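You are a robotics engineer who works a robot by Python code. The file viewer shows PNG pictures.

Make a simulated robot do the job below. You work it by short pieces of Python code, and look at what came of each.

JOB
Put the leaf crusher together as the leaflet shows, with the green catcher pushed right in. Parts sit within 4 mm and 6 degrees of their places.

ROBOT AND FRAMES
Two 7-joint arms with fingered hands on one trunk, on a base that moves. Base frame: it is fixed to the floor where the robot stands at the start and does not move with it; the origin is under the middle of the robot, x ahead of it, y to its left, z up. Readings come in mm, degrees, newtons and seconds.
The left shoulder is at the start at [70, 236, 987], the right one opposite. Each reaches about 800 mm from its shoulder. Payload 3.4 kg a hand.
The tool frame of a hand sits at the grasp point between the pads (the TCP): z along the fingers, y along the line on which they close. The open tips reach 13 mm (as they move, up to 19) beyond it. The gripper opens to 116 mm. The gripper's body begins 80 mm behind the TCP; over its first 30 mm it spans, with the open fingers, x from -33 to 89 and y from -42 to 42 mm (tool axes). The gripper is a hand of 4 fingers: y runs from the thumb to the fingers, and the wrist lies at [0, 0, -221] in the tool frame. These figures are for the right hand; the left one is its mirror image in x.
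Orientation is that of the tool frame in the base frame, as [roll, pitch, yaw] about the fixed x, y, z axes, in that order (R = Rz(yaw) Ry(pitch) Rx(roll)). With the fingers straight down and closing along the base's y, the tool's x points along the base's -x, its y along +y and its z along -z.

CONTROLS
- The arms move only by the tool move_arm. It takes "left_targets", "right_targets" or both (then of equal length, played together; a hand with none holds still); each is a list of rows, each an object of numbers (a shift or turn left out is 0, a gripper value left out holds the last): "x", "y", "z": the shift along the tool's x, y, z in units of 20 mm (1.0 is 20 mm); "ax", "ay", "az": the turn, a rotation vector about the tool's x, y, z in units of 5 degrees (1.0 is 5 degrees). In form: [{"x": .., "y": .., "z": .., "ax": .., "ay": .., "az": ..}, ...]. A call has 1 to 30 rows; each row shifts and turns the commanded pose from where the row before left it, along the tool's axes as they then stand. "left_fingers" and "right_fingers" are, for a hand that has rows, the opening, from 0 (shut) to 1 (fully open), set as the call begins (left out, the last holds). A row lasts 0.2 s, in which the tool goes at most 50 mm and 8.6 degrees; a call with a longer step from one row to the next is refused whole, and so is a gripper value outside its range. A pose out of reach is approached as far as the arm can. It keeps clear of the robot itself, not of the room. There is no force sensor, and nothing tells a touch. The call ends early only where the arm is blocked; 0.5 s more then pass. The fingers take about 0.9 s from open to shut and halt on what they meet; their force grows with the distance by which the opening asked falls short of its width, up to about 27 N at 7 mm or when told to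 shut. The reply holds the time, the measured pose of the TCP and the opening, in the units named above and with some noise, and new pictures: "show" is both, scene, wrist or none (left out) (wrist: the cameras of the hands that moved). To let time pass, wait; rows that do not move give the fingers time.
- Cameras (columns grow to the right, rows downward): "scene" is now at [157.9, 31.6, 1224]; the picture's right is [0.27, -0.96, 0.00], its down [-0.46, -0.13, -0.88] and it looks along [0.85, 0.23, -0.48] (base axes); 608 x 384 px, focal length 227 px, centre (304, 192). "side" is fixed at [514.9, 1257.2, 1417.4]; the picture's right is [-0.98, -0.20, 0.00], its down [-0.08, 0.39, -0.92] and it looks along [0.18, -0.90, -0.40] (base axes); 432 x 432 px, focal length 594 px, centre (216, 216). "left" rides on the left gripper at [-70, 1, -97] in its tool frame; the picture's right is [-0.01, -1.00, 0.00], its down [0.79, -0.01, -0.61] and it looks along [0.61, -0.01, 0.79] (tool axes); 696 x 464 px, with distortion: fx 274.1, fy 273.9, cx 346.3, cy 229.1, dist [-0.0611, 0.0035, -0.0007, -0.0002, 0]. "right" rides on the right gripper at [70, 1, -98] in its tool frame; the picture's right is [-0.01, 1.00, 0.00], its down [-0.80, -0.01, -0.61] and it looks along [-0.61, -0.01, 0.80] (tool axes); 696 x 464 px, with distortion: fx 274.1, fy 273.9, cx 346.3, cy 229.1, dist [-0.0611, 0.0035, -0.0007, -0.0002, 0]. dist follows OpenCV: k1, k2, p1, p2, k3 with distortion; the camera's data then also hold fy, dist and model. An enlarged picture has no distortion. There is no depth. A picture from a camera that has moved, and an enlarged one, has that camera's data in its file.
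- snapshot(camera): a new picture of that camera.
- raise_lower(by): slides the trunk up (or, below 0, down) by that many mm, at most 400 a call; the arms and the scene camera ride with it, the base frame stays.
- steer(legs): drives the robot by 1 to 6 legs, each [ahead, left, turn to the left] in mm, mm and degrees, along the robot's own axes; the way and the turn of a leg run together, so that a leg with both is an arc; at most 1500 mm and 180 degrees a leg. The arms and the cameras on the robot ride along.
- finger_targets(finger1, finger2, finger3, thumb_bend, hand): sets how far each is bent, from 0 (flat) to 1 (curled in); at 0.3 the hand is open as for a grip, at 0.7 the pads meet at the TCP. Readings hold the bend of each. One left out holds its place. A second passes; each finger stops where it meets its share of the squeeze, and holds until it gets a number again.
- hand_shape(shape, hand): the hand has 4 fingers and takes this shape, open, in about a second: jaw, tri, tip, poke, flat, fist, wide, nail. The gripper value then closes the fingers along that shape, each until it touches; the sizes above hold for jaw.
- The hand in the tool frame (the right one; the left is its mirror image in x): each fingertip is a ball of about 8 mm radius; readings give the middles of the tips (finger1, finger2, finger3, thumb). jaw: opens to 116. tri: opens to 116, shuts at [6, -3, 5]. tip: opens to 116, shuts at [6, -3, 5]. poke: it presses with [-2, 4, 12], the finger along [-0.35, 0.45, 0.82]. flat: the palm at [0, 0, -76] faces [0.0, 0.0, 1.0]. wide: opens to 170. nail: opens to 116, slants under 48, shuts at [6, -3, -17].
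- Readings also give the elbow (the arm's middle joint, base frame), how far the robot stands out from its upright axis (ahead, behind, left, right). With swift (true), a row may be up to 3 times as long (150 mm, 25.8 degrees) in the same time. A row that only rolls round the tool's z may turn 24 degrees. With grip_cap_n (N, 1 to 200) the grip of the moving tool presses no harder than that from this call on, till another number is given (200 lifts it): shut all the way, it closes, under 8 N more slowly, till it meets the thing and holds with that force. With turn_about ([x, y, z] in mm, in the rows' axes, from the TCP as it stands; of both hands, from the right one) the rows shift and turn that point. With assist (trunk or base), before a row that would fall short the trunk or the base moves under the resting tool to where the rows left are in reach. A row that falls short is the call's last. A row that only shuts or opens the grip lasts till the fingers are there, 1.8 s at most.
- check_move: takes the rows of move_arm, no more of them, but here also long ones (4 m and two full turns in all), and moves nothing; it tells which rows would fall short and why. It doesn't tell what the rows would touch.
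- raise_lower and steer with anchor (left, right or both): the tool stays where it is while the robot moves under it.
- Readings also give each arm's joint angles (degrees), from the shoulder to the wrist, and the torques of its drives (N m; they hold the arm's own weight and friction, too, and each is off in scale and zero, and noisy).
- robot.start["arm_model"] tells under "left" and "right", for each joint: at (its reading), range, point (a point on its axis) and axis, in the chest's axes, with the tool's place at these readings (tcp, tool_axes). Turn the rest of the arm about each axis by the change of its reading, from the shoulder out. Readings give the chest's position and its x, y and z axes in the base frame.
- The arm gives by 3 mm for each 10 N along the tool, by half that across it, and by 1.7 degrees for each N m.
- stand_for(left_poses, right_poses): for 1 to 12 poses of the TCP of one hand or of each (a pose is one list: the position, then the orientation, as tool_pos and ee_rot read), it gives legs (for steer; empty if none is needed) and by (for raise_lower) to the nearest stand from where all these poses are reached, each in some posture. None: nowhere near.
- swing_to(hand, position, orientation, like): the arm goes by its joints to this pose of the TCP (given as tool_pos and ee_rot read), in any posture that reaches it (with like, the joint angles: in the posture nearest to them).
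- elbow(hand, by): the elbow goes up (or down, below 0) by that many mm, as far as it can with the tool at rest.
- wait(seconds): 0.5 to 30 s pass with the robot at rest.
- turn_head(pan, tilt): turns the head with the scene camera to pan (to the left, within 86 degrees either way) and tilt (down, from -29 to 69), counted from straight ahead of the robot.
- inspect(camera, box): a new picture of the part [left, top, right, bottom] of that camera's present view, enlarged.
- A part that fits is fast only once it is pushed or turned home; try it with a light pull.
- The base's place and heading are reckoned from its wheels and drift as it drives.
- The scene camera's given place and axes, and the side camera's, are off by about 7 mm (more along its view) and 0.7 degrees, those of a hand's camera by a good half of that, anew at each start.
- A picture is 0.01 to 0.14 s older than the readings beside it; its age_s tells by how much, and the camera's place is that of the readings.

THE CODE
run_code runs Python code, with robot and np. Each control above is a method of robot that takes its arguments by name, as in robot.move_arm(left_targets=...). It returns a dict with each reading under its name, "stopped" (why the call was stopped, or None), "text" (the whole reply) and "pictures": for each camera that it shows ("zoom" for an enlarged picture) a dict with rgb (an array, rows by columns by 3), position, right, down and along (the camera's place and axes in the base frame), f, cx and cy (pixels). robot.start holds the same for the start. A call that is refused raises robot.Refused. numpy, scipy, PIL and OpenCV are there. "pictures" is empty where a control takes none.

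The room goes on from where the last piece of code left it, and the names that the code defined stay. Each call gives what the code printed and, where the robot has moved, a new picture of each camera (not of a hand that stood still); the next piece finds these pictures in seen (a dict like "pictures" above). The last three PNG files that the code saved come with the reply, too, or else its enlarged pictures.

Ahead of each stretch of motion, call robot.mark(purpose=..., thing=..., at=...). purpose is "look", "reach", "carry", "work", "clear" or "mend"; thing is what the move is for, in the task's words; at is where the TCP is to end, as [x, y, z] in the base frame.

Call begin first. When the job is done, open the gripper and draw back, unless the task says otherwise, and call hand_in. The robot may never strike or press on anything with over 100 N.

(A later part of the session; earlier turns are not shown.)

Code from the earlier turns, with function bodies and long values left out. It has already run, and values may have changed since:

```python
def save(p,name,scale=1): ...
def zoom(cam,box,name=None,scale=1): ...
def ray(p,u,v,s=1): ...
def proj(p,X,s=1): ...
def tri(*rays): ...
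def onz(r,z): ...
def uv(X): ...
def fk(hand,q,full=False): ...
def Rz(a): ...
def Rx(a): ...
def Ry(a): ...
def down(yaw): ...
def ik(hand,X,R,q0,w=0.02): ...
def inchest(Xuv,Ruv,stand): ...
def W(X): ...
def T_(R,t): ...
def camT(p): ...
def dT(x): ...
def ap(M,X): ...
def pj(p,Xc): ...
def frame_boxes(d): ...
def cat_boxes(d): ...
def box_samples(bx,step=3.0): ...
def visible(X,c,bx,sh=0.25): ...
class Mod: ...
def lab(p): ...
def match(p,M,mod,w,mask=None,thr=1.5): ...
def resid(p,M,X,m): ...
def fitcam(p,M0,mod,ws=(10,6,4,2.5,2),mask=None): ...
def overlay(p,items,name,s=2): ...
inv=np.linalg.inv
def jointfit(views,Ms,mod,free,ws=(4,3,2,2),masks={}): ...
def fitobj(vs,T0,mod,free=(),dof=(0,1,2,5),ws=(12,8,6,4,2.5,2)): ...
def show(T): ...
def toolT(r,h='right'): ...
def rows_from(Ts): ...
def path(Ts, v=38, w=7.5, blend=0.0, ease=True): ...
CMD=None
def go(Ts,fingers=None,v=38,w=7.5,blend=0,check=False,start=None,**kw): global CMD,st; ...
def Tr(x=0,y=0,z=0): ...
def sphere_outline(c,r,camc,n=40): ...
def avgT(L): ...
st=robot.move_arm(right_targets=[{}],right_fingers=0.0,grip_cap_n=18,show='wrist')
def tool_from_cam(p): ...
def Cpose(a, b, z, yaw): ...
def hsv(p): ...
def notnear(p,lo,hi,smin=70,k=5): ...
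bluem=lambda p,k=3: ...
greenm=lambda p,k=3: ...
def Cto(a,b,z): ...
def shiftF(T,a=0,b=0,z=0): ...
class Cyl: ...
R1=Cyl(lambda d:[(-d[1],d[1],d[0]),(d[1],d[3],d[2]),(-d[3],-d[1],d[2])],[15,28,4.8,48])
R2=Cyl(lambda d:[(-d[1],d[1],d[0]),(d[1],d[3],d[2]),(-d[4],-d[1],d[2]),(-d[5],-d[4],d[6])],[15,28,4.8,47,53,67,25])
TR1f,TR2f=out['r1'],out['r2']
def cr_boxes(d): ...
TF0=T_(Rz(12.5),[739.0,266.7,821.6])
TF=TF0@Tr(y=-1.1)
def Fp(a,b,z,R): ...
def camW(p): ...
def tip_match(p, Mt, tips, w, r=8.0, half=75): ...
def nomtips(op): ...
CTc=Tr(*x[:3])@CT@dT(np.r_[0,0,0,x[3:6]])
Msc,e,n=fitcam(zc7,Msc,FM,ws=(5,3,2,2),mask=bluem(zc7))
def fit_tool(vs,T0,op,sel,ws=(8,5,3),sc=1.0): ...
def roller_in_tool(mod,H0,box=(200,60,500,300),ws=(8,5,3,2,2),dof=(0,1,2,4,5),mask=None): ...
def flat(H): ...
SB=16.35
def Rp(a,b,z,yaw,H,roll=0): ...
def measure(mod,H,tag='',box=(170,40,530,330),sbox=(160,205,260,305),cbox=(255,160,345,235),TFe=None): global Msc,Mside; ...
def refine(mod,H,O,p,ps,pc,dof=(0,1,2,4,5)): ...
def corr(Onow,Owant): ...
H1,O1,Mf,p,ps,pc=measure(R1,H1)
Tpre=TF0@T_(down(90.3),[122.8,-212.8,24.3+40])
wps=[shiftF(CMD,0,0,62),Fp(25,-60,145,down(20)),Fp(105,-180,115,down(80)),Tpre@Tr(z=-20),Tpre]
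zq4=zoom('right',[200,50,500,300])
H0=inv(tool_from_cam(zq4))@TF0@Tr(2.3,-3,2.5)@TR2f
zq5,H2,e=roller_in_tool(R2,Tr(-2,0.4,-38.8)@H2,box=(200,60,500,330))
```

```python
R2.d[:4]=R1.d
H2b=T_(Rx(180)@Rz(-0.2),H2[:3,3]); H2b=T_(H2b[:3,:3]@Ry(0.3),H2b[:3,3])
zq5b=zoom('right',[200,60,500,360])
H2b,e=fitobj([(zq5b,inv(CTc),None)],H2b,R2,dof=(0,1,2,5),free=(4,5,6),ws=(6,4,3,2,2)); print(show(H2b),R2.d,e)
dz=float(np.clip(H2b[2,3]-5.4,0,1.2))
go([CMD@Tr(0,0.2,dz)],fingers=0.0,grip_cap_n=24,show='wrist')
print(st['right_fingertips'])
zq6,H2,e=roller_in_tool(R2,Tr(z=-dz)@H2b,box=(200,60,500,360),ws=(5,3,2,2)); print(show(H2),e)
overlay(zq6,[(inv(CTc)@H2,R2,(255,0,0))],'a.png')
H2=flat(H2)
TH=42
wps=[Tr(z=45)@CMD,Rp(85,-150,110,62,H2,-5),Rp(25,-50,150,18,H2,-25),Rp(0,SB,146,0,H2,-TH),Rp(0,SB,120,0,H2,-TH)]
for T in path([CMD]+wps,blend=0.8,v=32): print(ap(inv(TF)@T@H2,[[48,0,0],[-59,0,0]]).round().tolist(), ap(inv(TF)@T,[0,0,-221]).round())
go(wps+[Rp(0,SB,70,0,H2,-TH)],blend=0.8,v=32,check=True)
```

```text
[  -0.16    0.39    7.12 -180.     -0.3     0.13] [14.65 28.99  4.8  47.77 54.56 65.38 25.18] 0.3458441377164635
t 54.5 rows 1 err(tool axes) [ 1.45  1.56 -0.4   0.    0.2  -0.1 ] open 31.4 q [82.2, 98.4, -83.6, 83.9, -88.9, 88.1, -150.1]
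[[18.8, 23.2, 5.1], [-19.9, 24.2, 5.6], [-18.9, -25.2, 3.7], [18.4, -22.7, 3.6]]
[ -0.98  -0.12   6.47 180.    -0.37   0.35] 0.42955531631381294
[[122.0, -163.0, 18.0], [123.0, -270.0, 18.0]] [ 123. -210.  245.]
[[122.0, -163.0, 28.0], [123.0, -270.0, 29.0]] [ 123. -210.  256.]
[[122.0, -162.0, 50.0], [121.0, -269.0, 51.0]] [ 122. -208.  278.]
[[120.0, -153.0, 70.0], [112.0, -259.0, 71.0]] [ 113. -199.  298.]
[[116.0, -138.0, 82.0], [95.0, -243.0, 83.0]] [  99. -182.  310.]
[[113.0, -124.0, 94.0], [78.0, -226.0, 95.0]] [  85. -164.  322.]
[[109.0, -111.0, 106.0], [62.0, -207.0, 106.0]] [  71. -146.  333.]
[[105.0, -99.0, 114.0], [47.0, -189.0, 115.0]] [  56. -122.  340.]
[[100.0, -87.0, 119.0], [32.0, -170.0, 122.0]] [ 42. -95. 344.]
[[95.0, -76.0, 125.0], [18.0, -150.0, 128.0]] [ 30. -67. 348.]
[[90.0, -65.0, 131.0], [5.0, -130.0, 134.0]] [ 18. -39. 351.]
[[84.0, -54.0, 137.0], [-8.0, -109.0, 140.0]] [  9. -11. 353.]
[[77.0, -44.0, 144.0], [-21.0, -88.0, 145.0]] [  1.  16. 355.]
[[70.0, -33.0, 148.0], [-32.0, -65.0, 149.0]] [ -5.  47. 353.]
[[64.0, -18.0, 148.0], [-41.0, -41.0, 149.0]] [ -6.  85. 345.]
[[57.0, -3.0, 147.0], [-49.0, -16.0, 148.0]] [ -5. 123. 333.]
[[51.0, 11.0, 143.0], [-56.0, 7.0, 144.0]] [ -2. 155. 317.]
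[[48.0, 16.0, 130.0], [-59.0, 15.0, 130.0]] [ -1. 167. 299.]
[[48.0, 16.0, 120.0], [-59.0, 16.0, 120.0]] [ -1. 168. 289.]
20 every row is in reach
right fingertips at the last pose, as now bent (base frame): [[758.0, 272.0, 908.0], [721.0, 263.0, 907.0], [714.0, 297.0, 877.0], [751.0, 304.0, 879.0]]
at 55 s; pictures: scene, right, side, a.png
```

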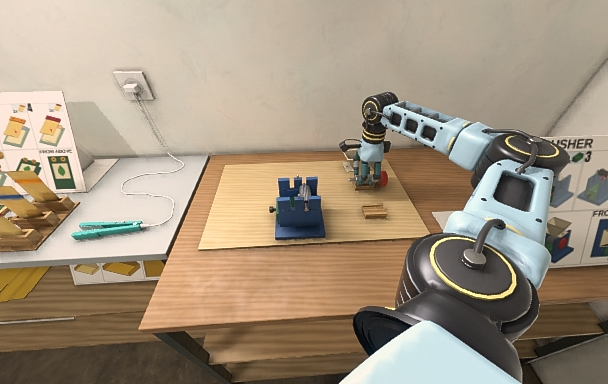

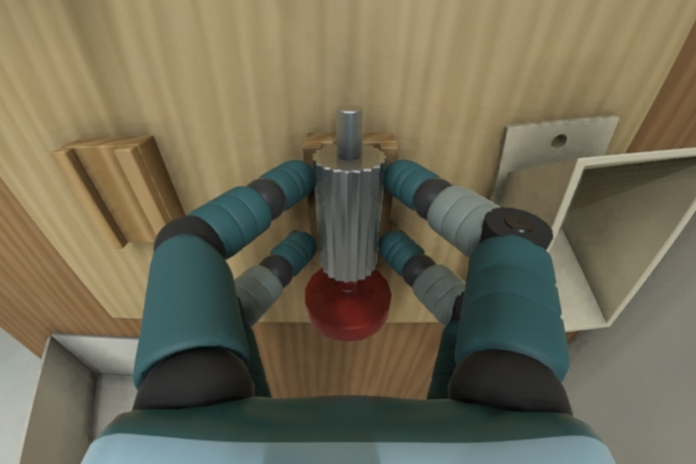

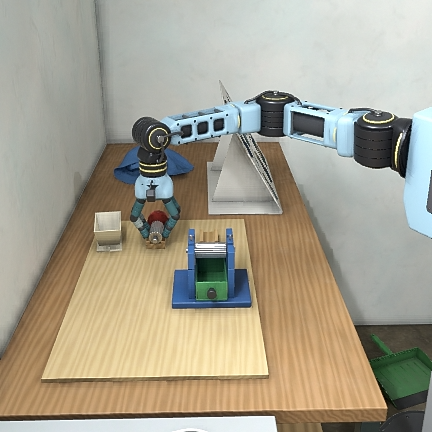

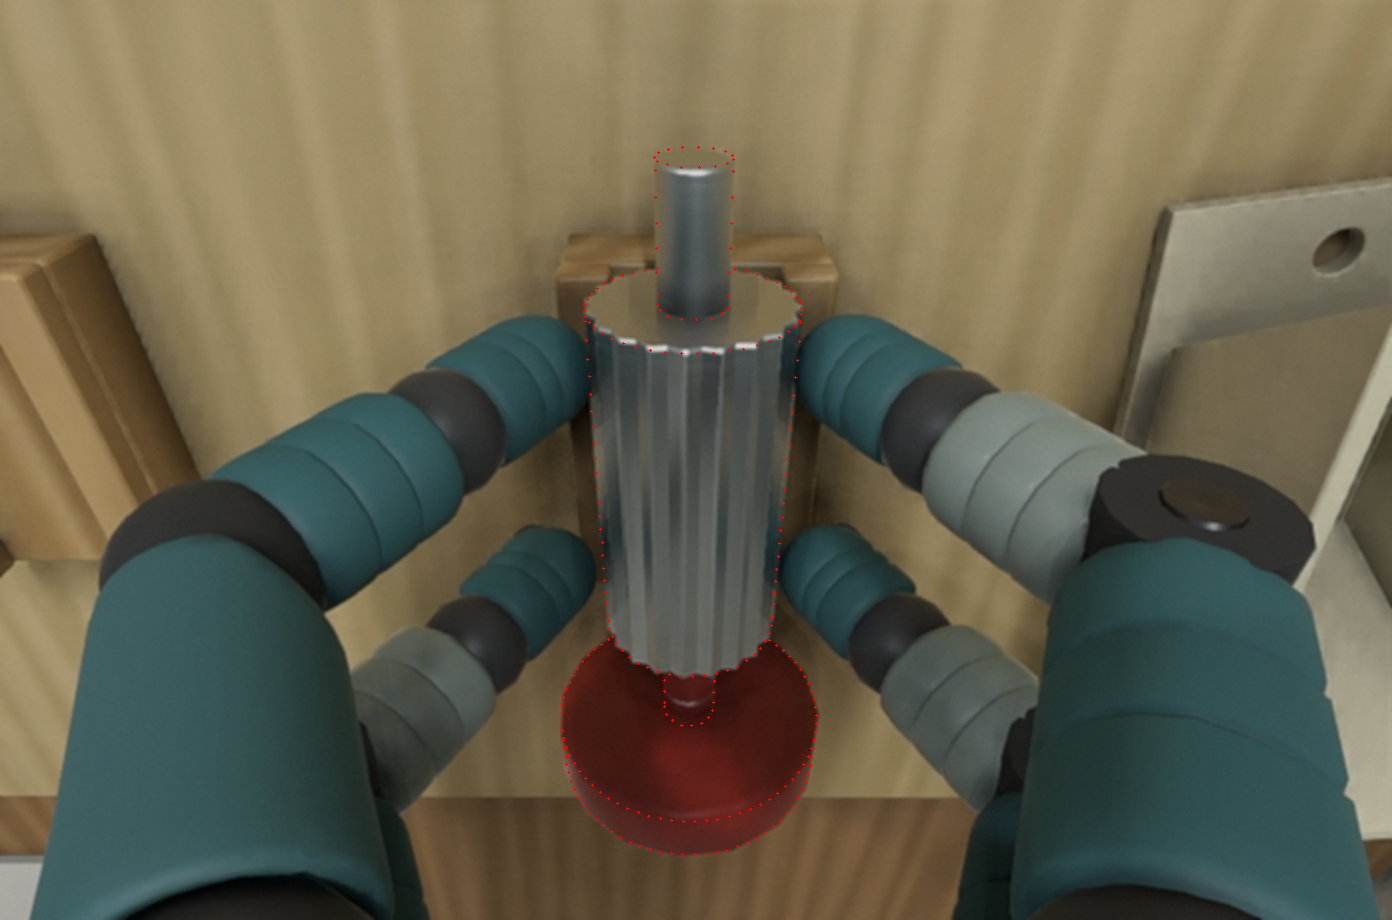

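```python
zs9=zoom('side',[127,200,187,260],'b.png',2)
zq6=zoom('right',[260,100,440,300],'a.png',2)
```

```text
at 55 s; pictures: b.png, a.png
```

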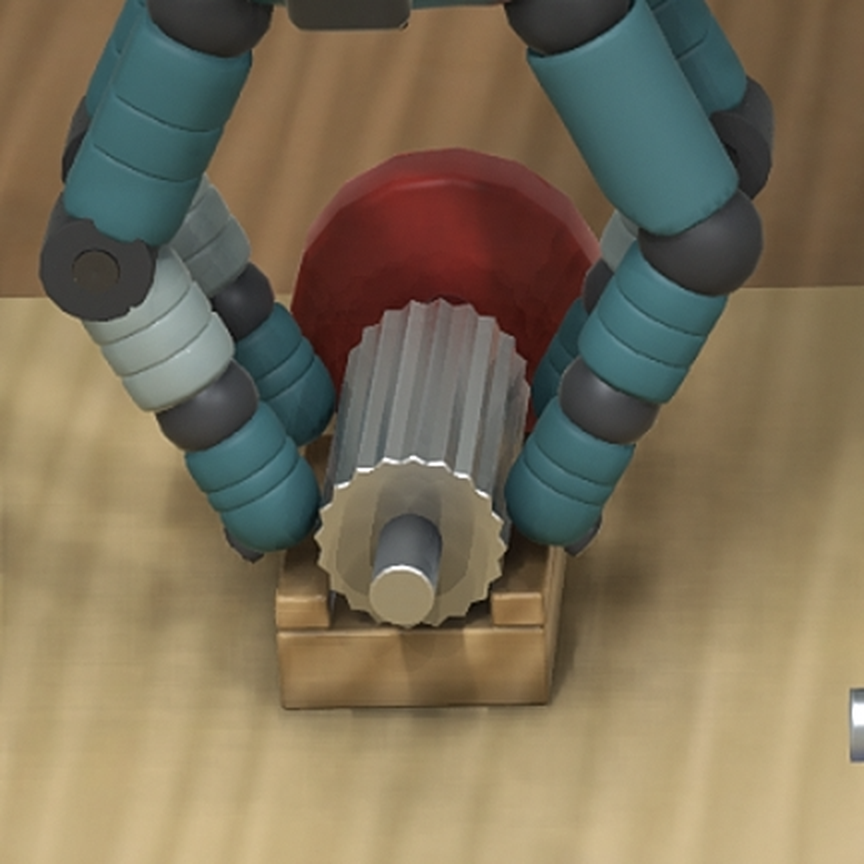

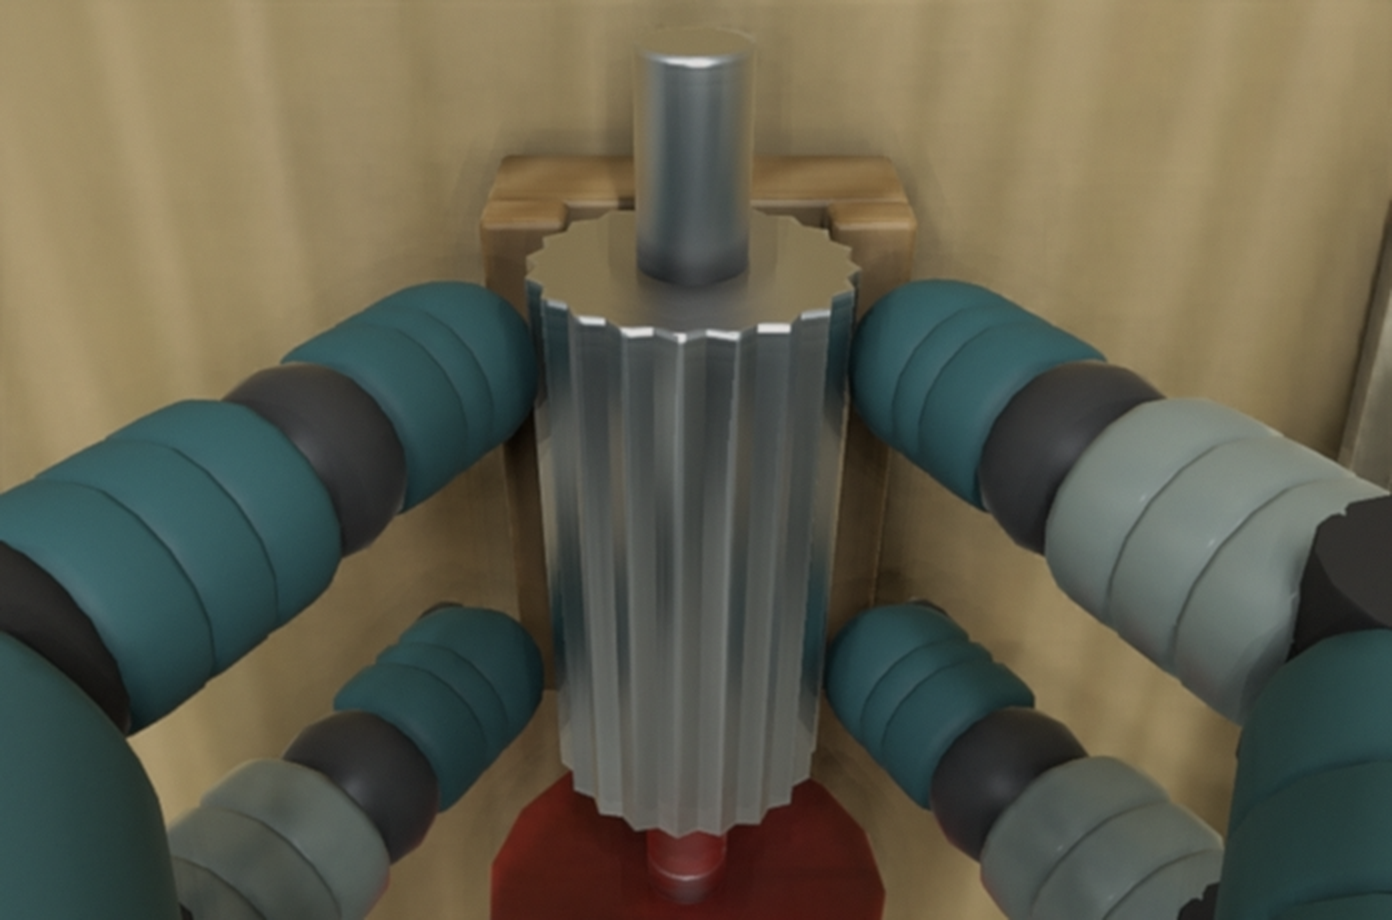

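```python
go([CMD],fingers=0.0,show='wrist')
print(st['right_fingertips'])
zq6,H2,e=roller_in_tool(R2,H2,box=(200,60,500,360),ws=(5,3,2,2)); print(show(H2),e)
overlay(zq6,[(inv(CTc)@H2,R2,(255,0,0))],'a.png')
zs9=zoom('side',[127,200,187,260],'b.png',2)
```

```text
t 56.1 rows 1 err(tool axes) [ 1.09  1.37 -0.3  -0.2   0.2  -0.1 ] open 26.4 q [82.1, 98.6, -83.6, 84.1, -88.9, 88.0, -150.1]
[[19.2, 18.6, 4.2], [-19.4, 18.5, 3.6], [-18.6, -19.2, 3.5], [19.5, -19.1, 2.6]]
[  -1.07   -0.31    6.51 -180.     -0.46    0.14] 0.42751480446526335
at 56 s; pictures: scene, side, a.png, b.png
```

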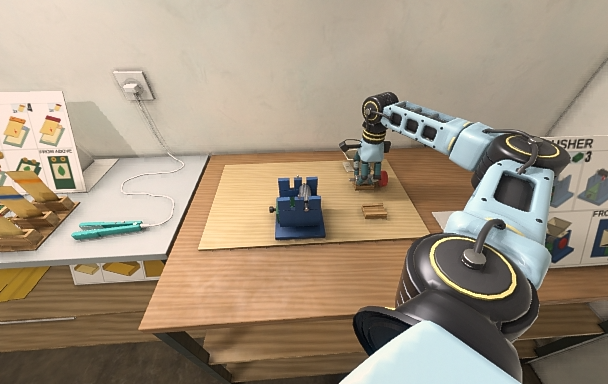

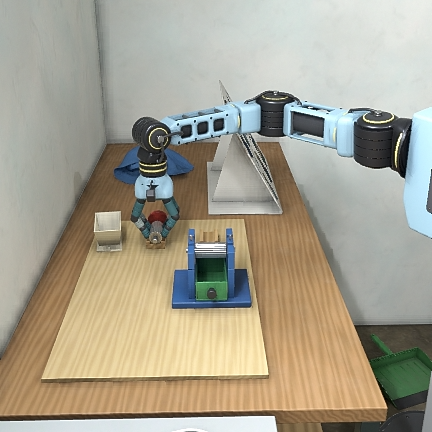

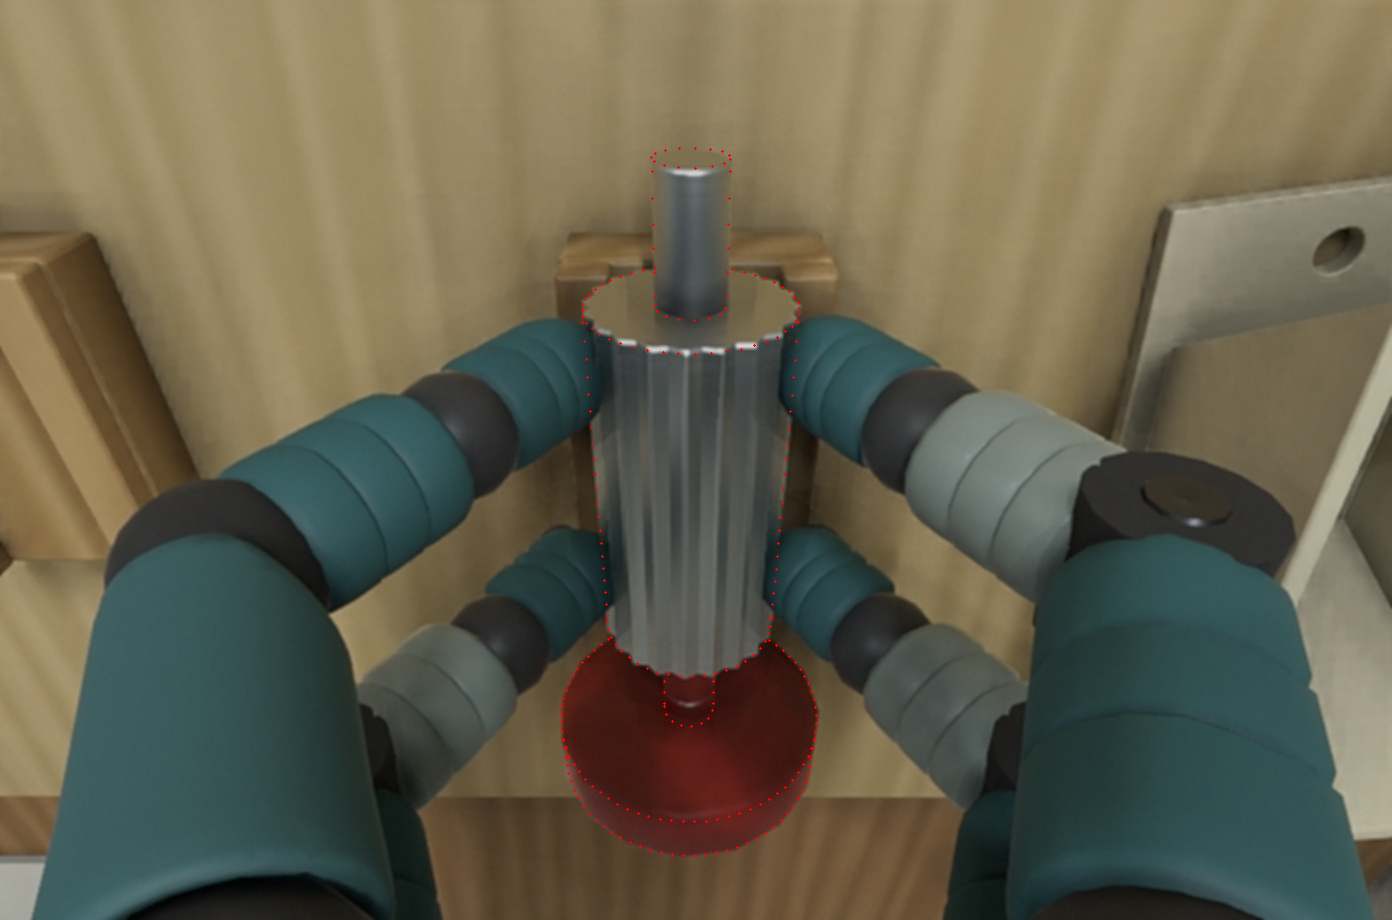

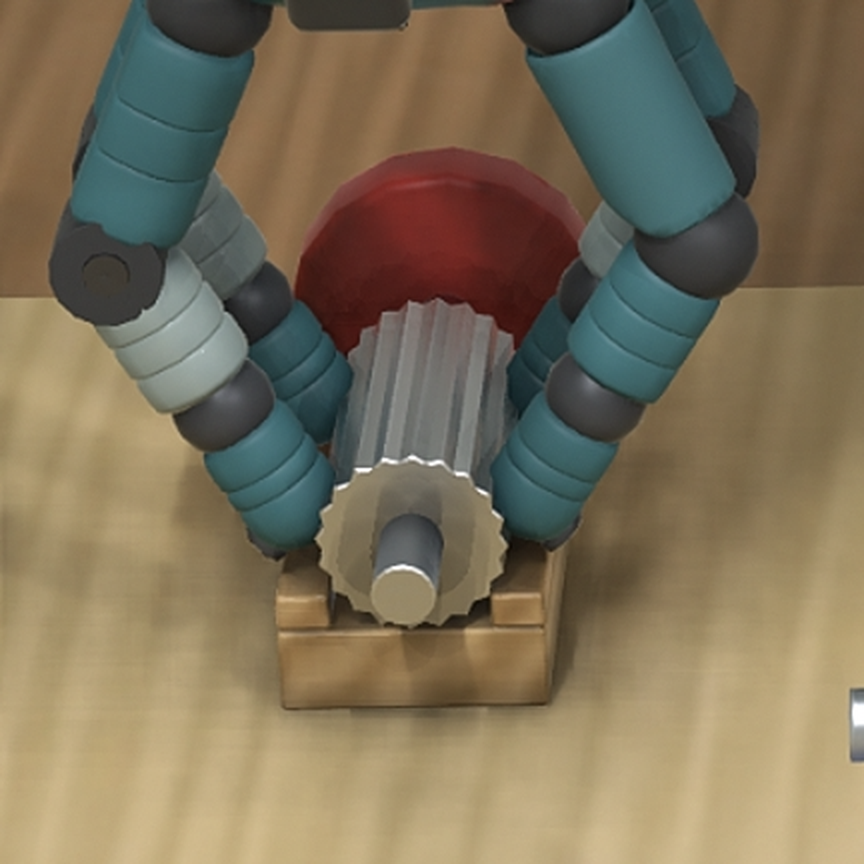

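```python
H2=flat(H2)
robot.mark(purpose='carry',thing='roller with the red wheel',at=Rp(0,SB,70,0,H2,-TH)[:3,3].round().tolist())
go([shiftF(CMD,0,3,40)],v=20,show='wrist')
print(st['right_fingertips'])
zq6,H2n,e=roller_in_tool(R2,H2,box=(200,60,500,360),ws=(8,5,3,2,2)); print(show(H2n),e)
overlay(zq6,[(inv(CTc)@H2n,R2,(255,0,0))],'a.png')
```

```text
t 57.3 rows 4 err(tool axes) [ 0.57  0.38 -0.1  -0.1   0.3  -0.1 ] open 26.3 q [84.2, 98.0, -78.3, 84.0, -89.9, 95.3, -149.6]
[[19.2, 18.6, 4.2], [-19.4, 18.5, 3.6], [-18.6, -19.2, 3.5], [19.5, -19.1, 2.6]]
[ -1.19  -0.32   6.86 180.    -0.33   0.27] 0.3490851746650301
at 57 s; pictures: scene, right, side, a.png
```

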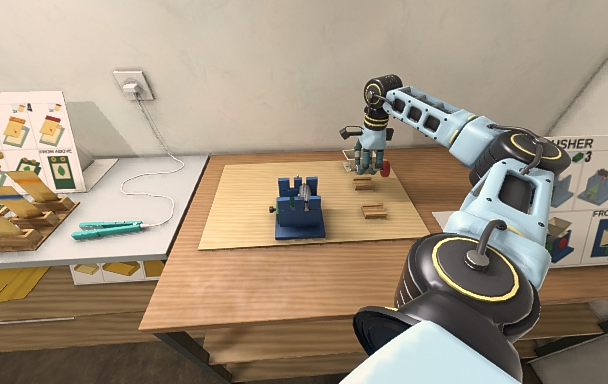

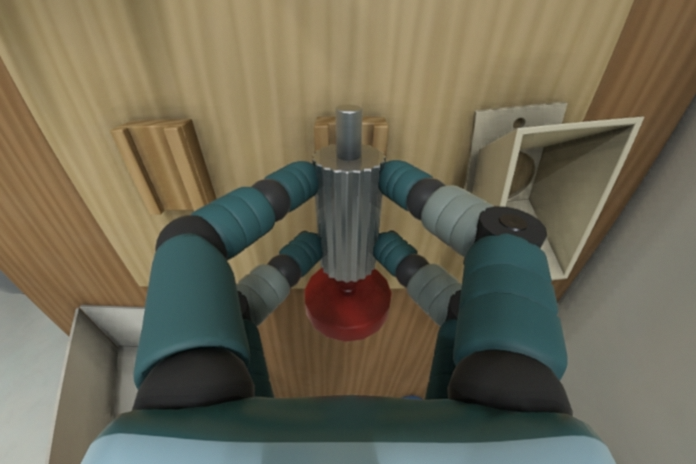

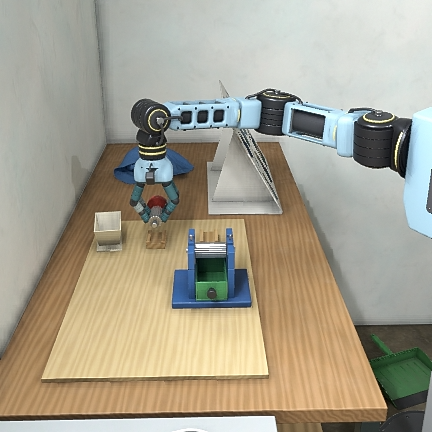

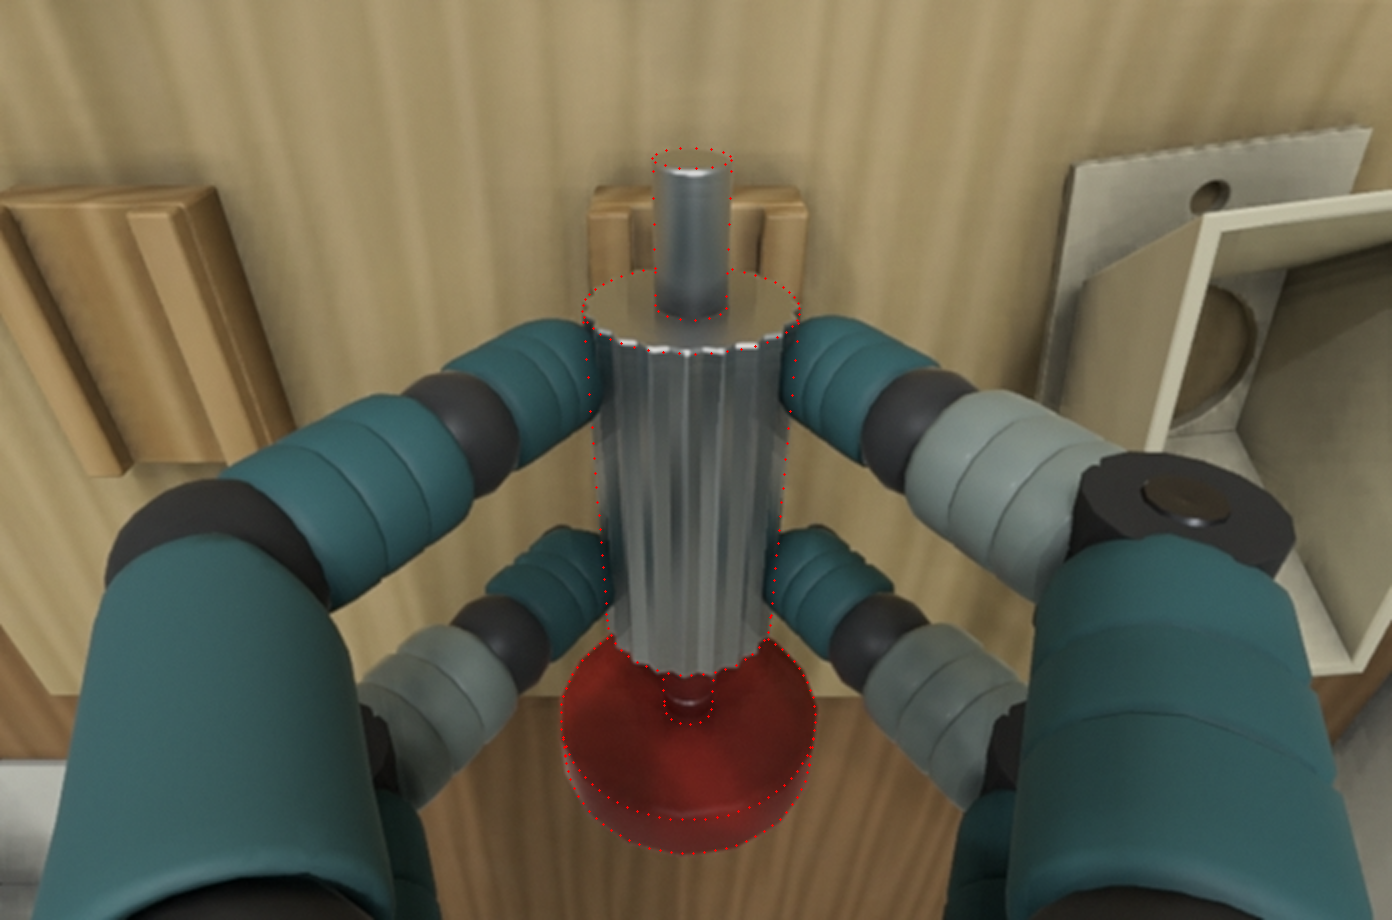

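```python
H2=flat(H2n); TH=40
wps=[Rp(95,-160,108,66,H2,-4),Rp(25,-50,150,18,H2,-24),Rp(0,SB,146,0,H2,-TH),Rp(0.5,SB+0.5,121,0,H2,-TH)]
go(wps+[Rp(0,SB,69,0,H2,-TH)],blend=0.8,v=32,check=True)
go(wps,blend=0.8,v=32,show='wrist')
print('elbow',uv(st['right_elbow']))
Msc=inv(camT(robot.snapshot(camera='scene')['pictures']['scene']))@camT(pc)@Msc
H2,O2,Mf,p,ps,pc=measure(R2,H2,box=(150,30,550,360))
Os,Oh=refine(R2,H2,O2,p,ps,pc)
```

```text
18 every row is in reach
right fingertips at the last pose, as now bent (base frame): [[758.0, 274.0, 905.0], [721.0, 266.0, 905.0], [715.0, 294.0, 881.0], [752.0, 303.0, 882.0]]
t 61.2 rows 17 err(tool axes) [-0.5  -1.26 -2.02  0.2  -0.01 -0.11] open 26.1 q [125.5, 42.3, -132.1, 88.6, -72.5, 114.6, -13.0]
elbow [ 682.09  -32.18 1187.5 ]
in tool [  -0.85   -0.72    7.11 -180.      0.89    0.5 ] 0.35
frame by hand cam (in TF) [-0.13  1.63  2.25  0.28  0.42 -0.  ] 0.32 553
part in frame, hand   [ -0.81  15.97 118.71 -40.1   -1.51   0.7 ]
static [ -1.46  15.39 118.3  -40.09  -1.08   0.29] 0.51
hand 4dof [ -0.7   15.24 118.58 -39.82  -1.09   0.48] 0.44 frame [0.69 1.79 2.46 0.   0.   0.21]
at 61 s; pictures: scene, right, side, b.png, a.png, c.png
```

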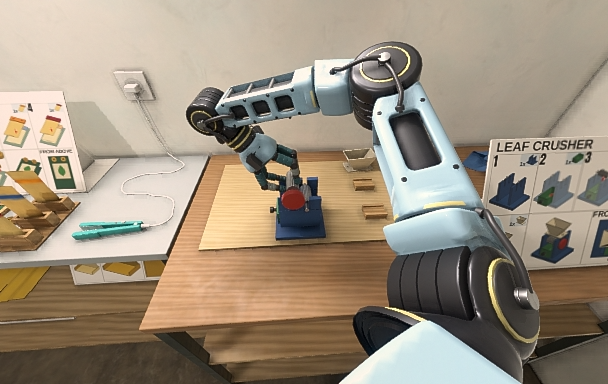

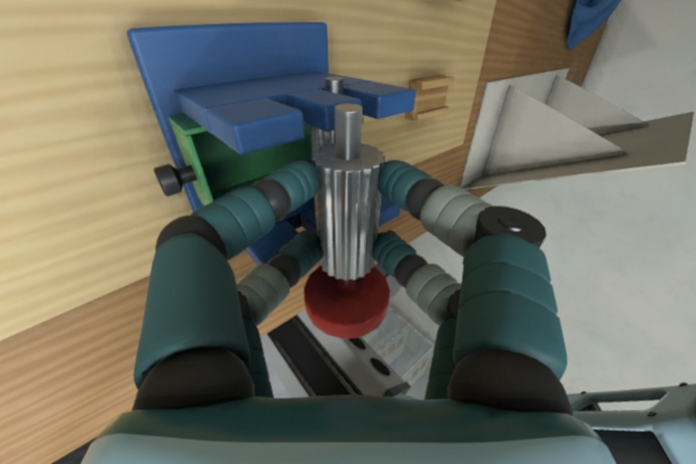

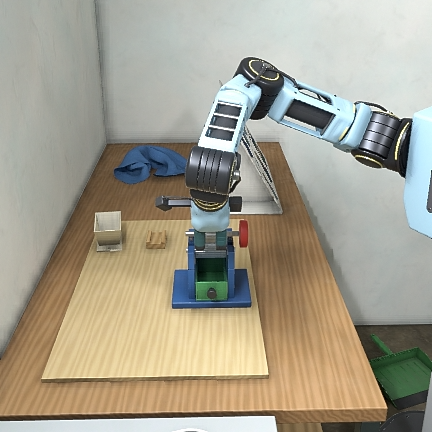

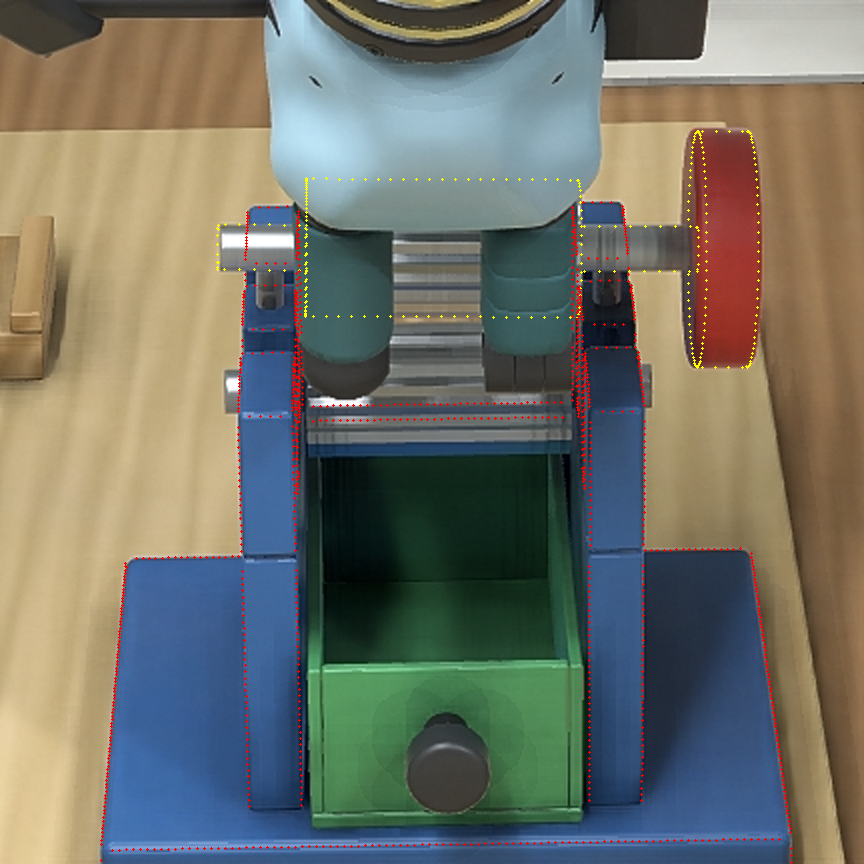

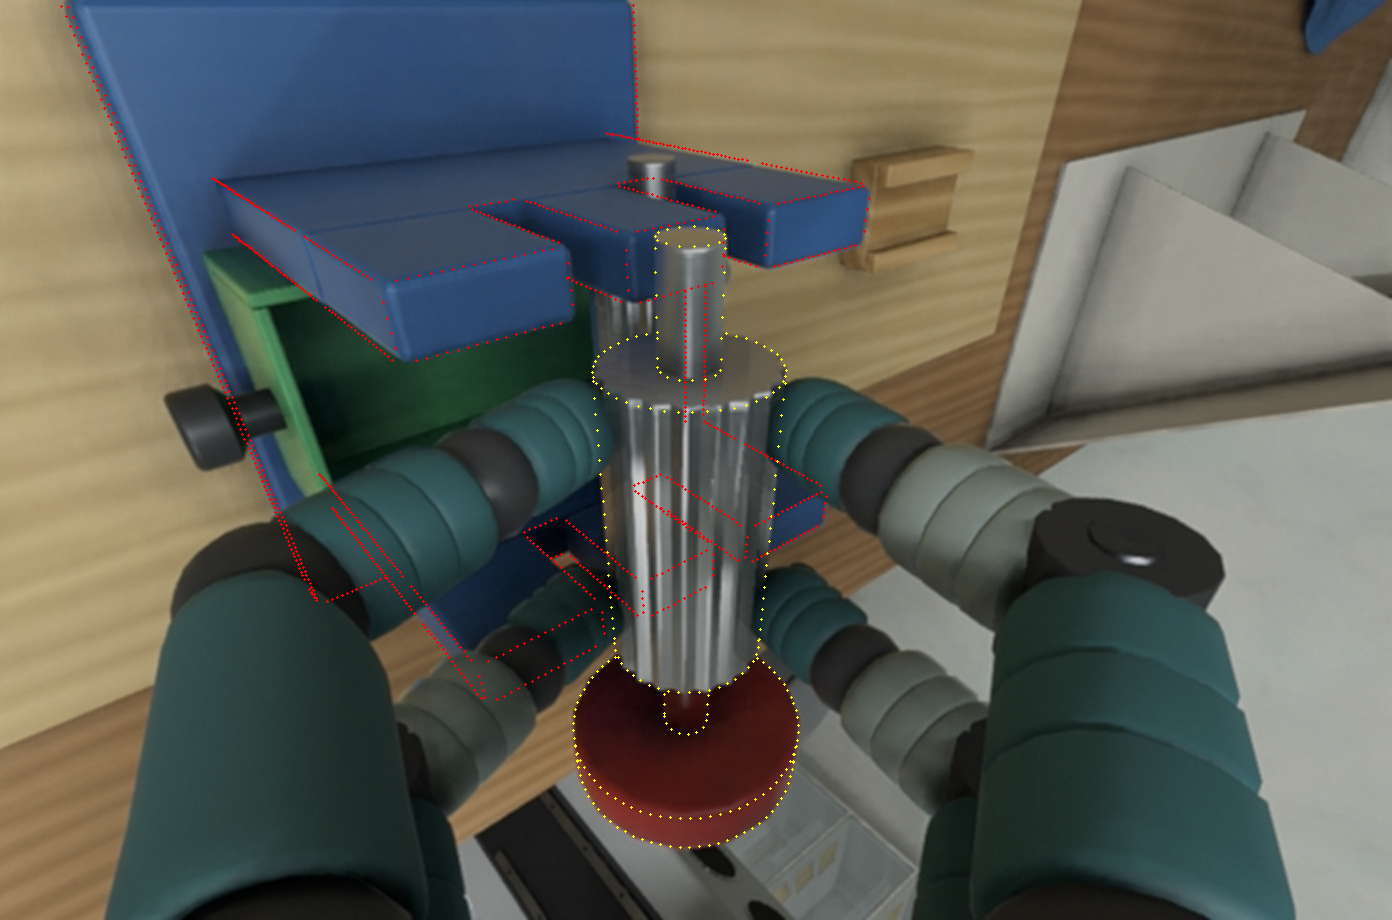

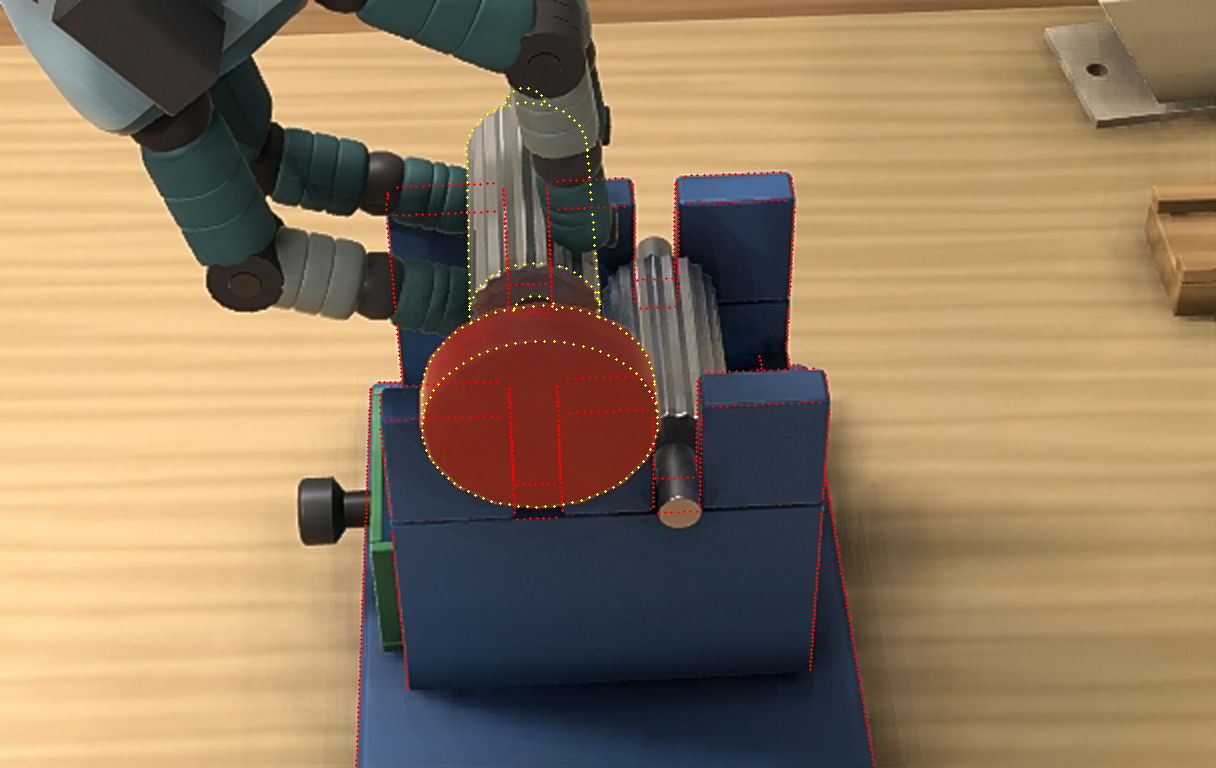

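```python
On=T_(Rz(0.35)@Ry(-1.0),[-1.2,15.4,118.4])
go([corr(On,Tr(-0.7,SB,112)),corr(On,Tr(-0.7,SB,94))],v=7,show='wrist')
H2,O2,Mf,p,ps,pc=measure(R2,H2,box=(150,30,550,360))
Os,Oh=refine(R2,H2,O2,p,ps,pc)
```

```text
t 62.8 rows 6 err(tool axes) [ 1.63 -0.33 -0.69  0.3   0.03 -0.01] open 26.1 q [122.4, 42.5, -132.3, 87.8, -73.1, 112.1, -12.9]
in tool [  -0.89   -0.77    7.12 -180.      1.04    0.48] 0.38
frame by hand cam (in TF) [-0.35  2.28  2.43  0.39  0.52  0.16] 0.32 549
part in frame, hand   [  0.59  16.47  93.79 -40.02  -0.72   0.29]
static [ -0.17  15.91  93.82 -40.02   0.07   0.24] 0.44
hand 4dof [  0.49  15.78  93.81 -39.63  -0.21   0.06] 0.41 frame [0.66 2.35 2.51 0.   0.   0.38]
at 63 s; pictures: scene, right, side, b.png, a.png, c.png
```

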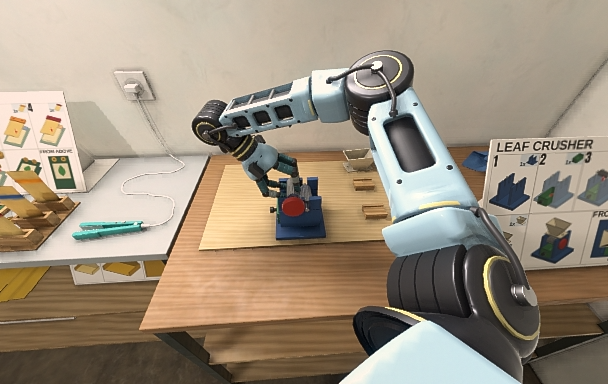

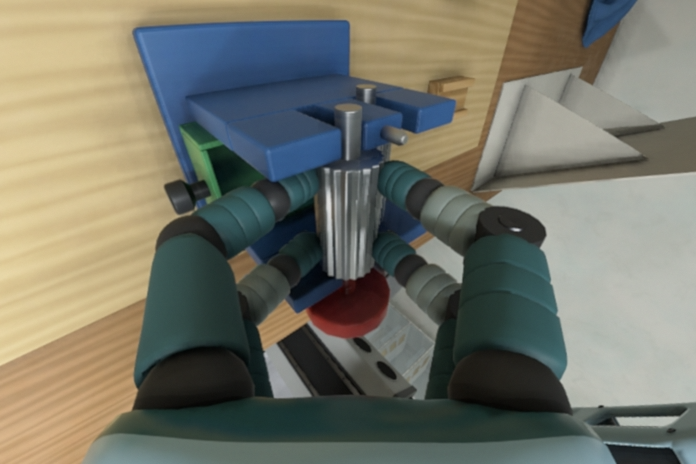

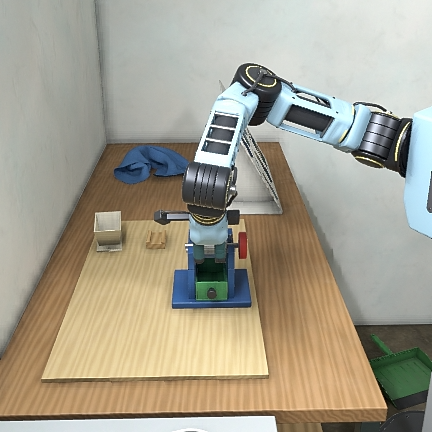

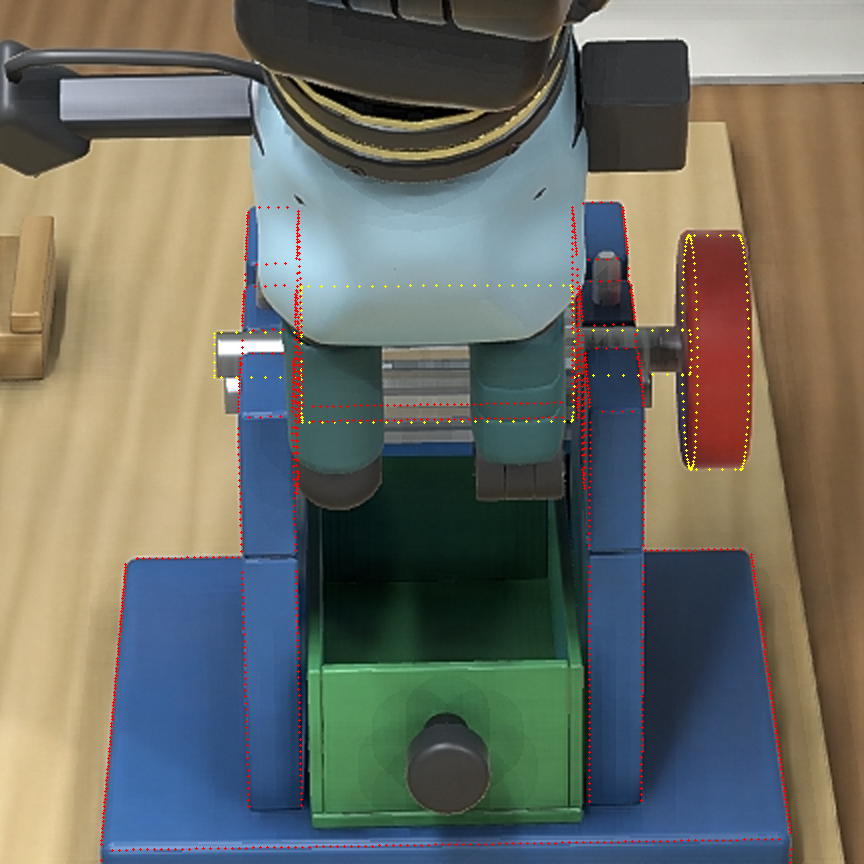

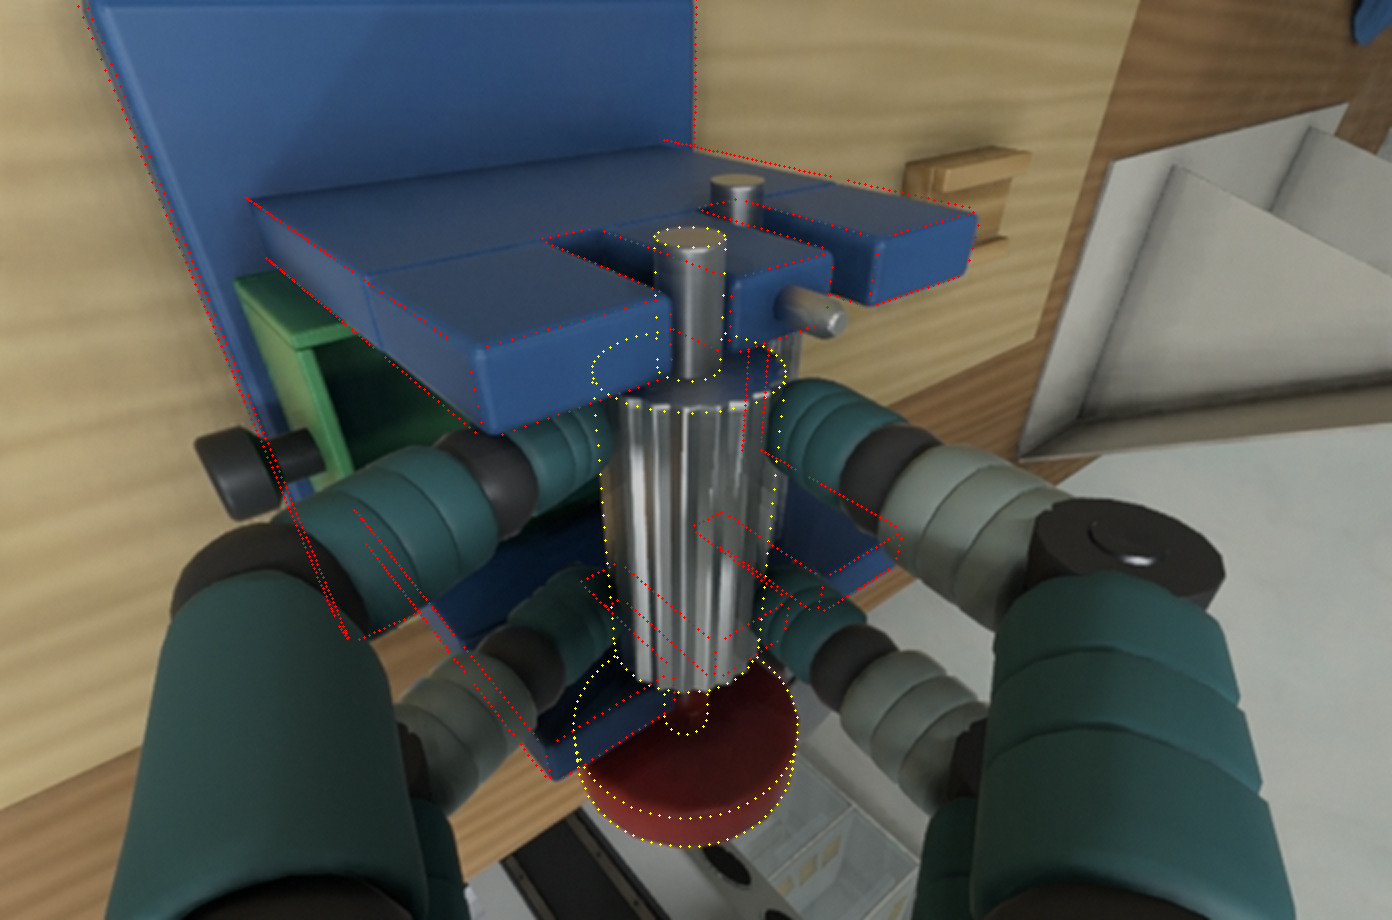

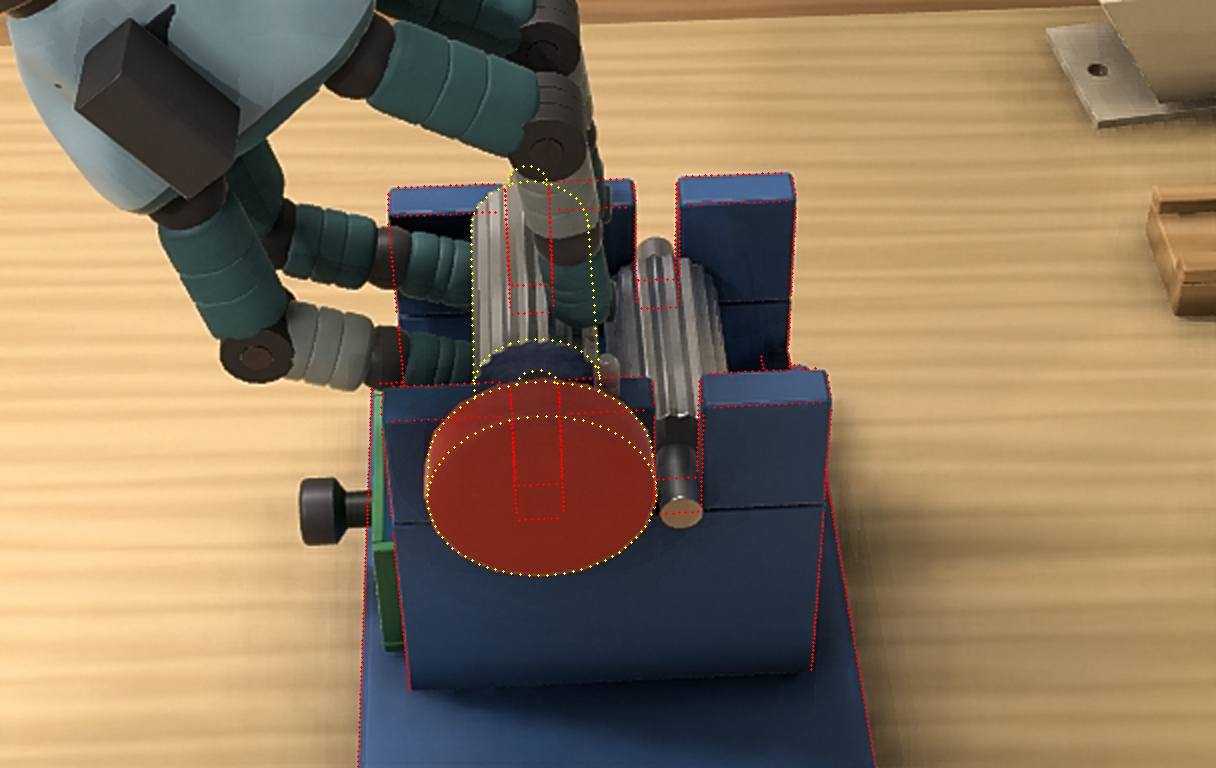

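```python
go([shiftF(CMD,-0.8,0.3,-5),shiftF(CMD,-0.8,0.3,-25)],v=7,show='wrist')
H2,O2,Mf,p,ps,pc=measure(R2,H2,box=(150,30,550,360))
Os,Oh=refine(R2,H2,O2,p,ps,pc)
```

```text
t 64.4 rows 6 err(tool axes) [-0.56 -0.6  -1.26  0.5   0.11  0.06] open 26.1 q [121.0, 41.3, -134.7, 88.1, -72.6, 108.4, -12.0]
in tool [  -0.79   -0.77    7.1  -180.      1.22    0.51] 0.35
frame by hand cam (in TF) [ 1.3   2.81  0.62  0.33  0.52 -0.1 ] 0.3 520
part in frame, hand   [ -1.66  16.76  68.9  -39.99  -0.83   0.57]
static [ -1.95  16.78  68.64 -39.99   0.49   0.41] 0.5
hand 4dof [ -1.72  16.65  69.   -39.66  -0.32   0.16] 0.42 frame [2.1  2.53 0.63 0.   0.   0.3 ]
at 64 s; pictures: scene, right, side, b.png, a.png, c.png
```

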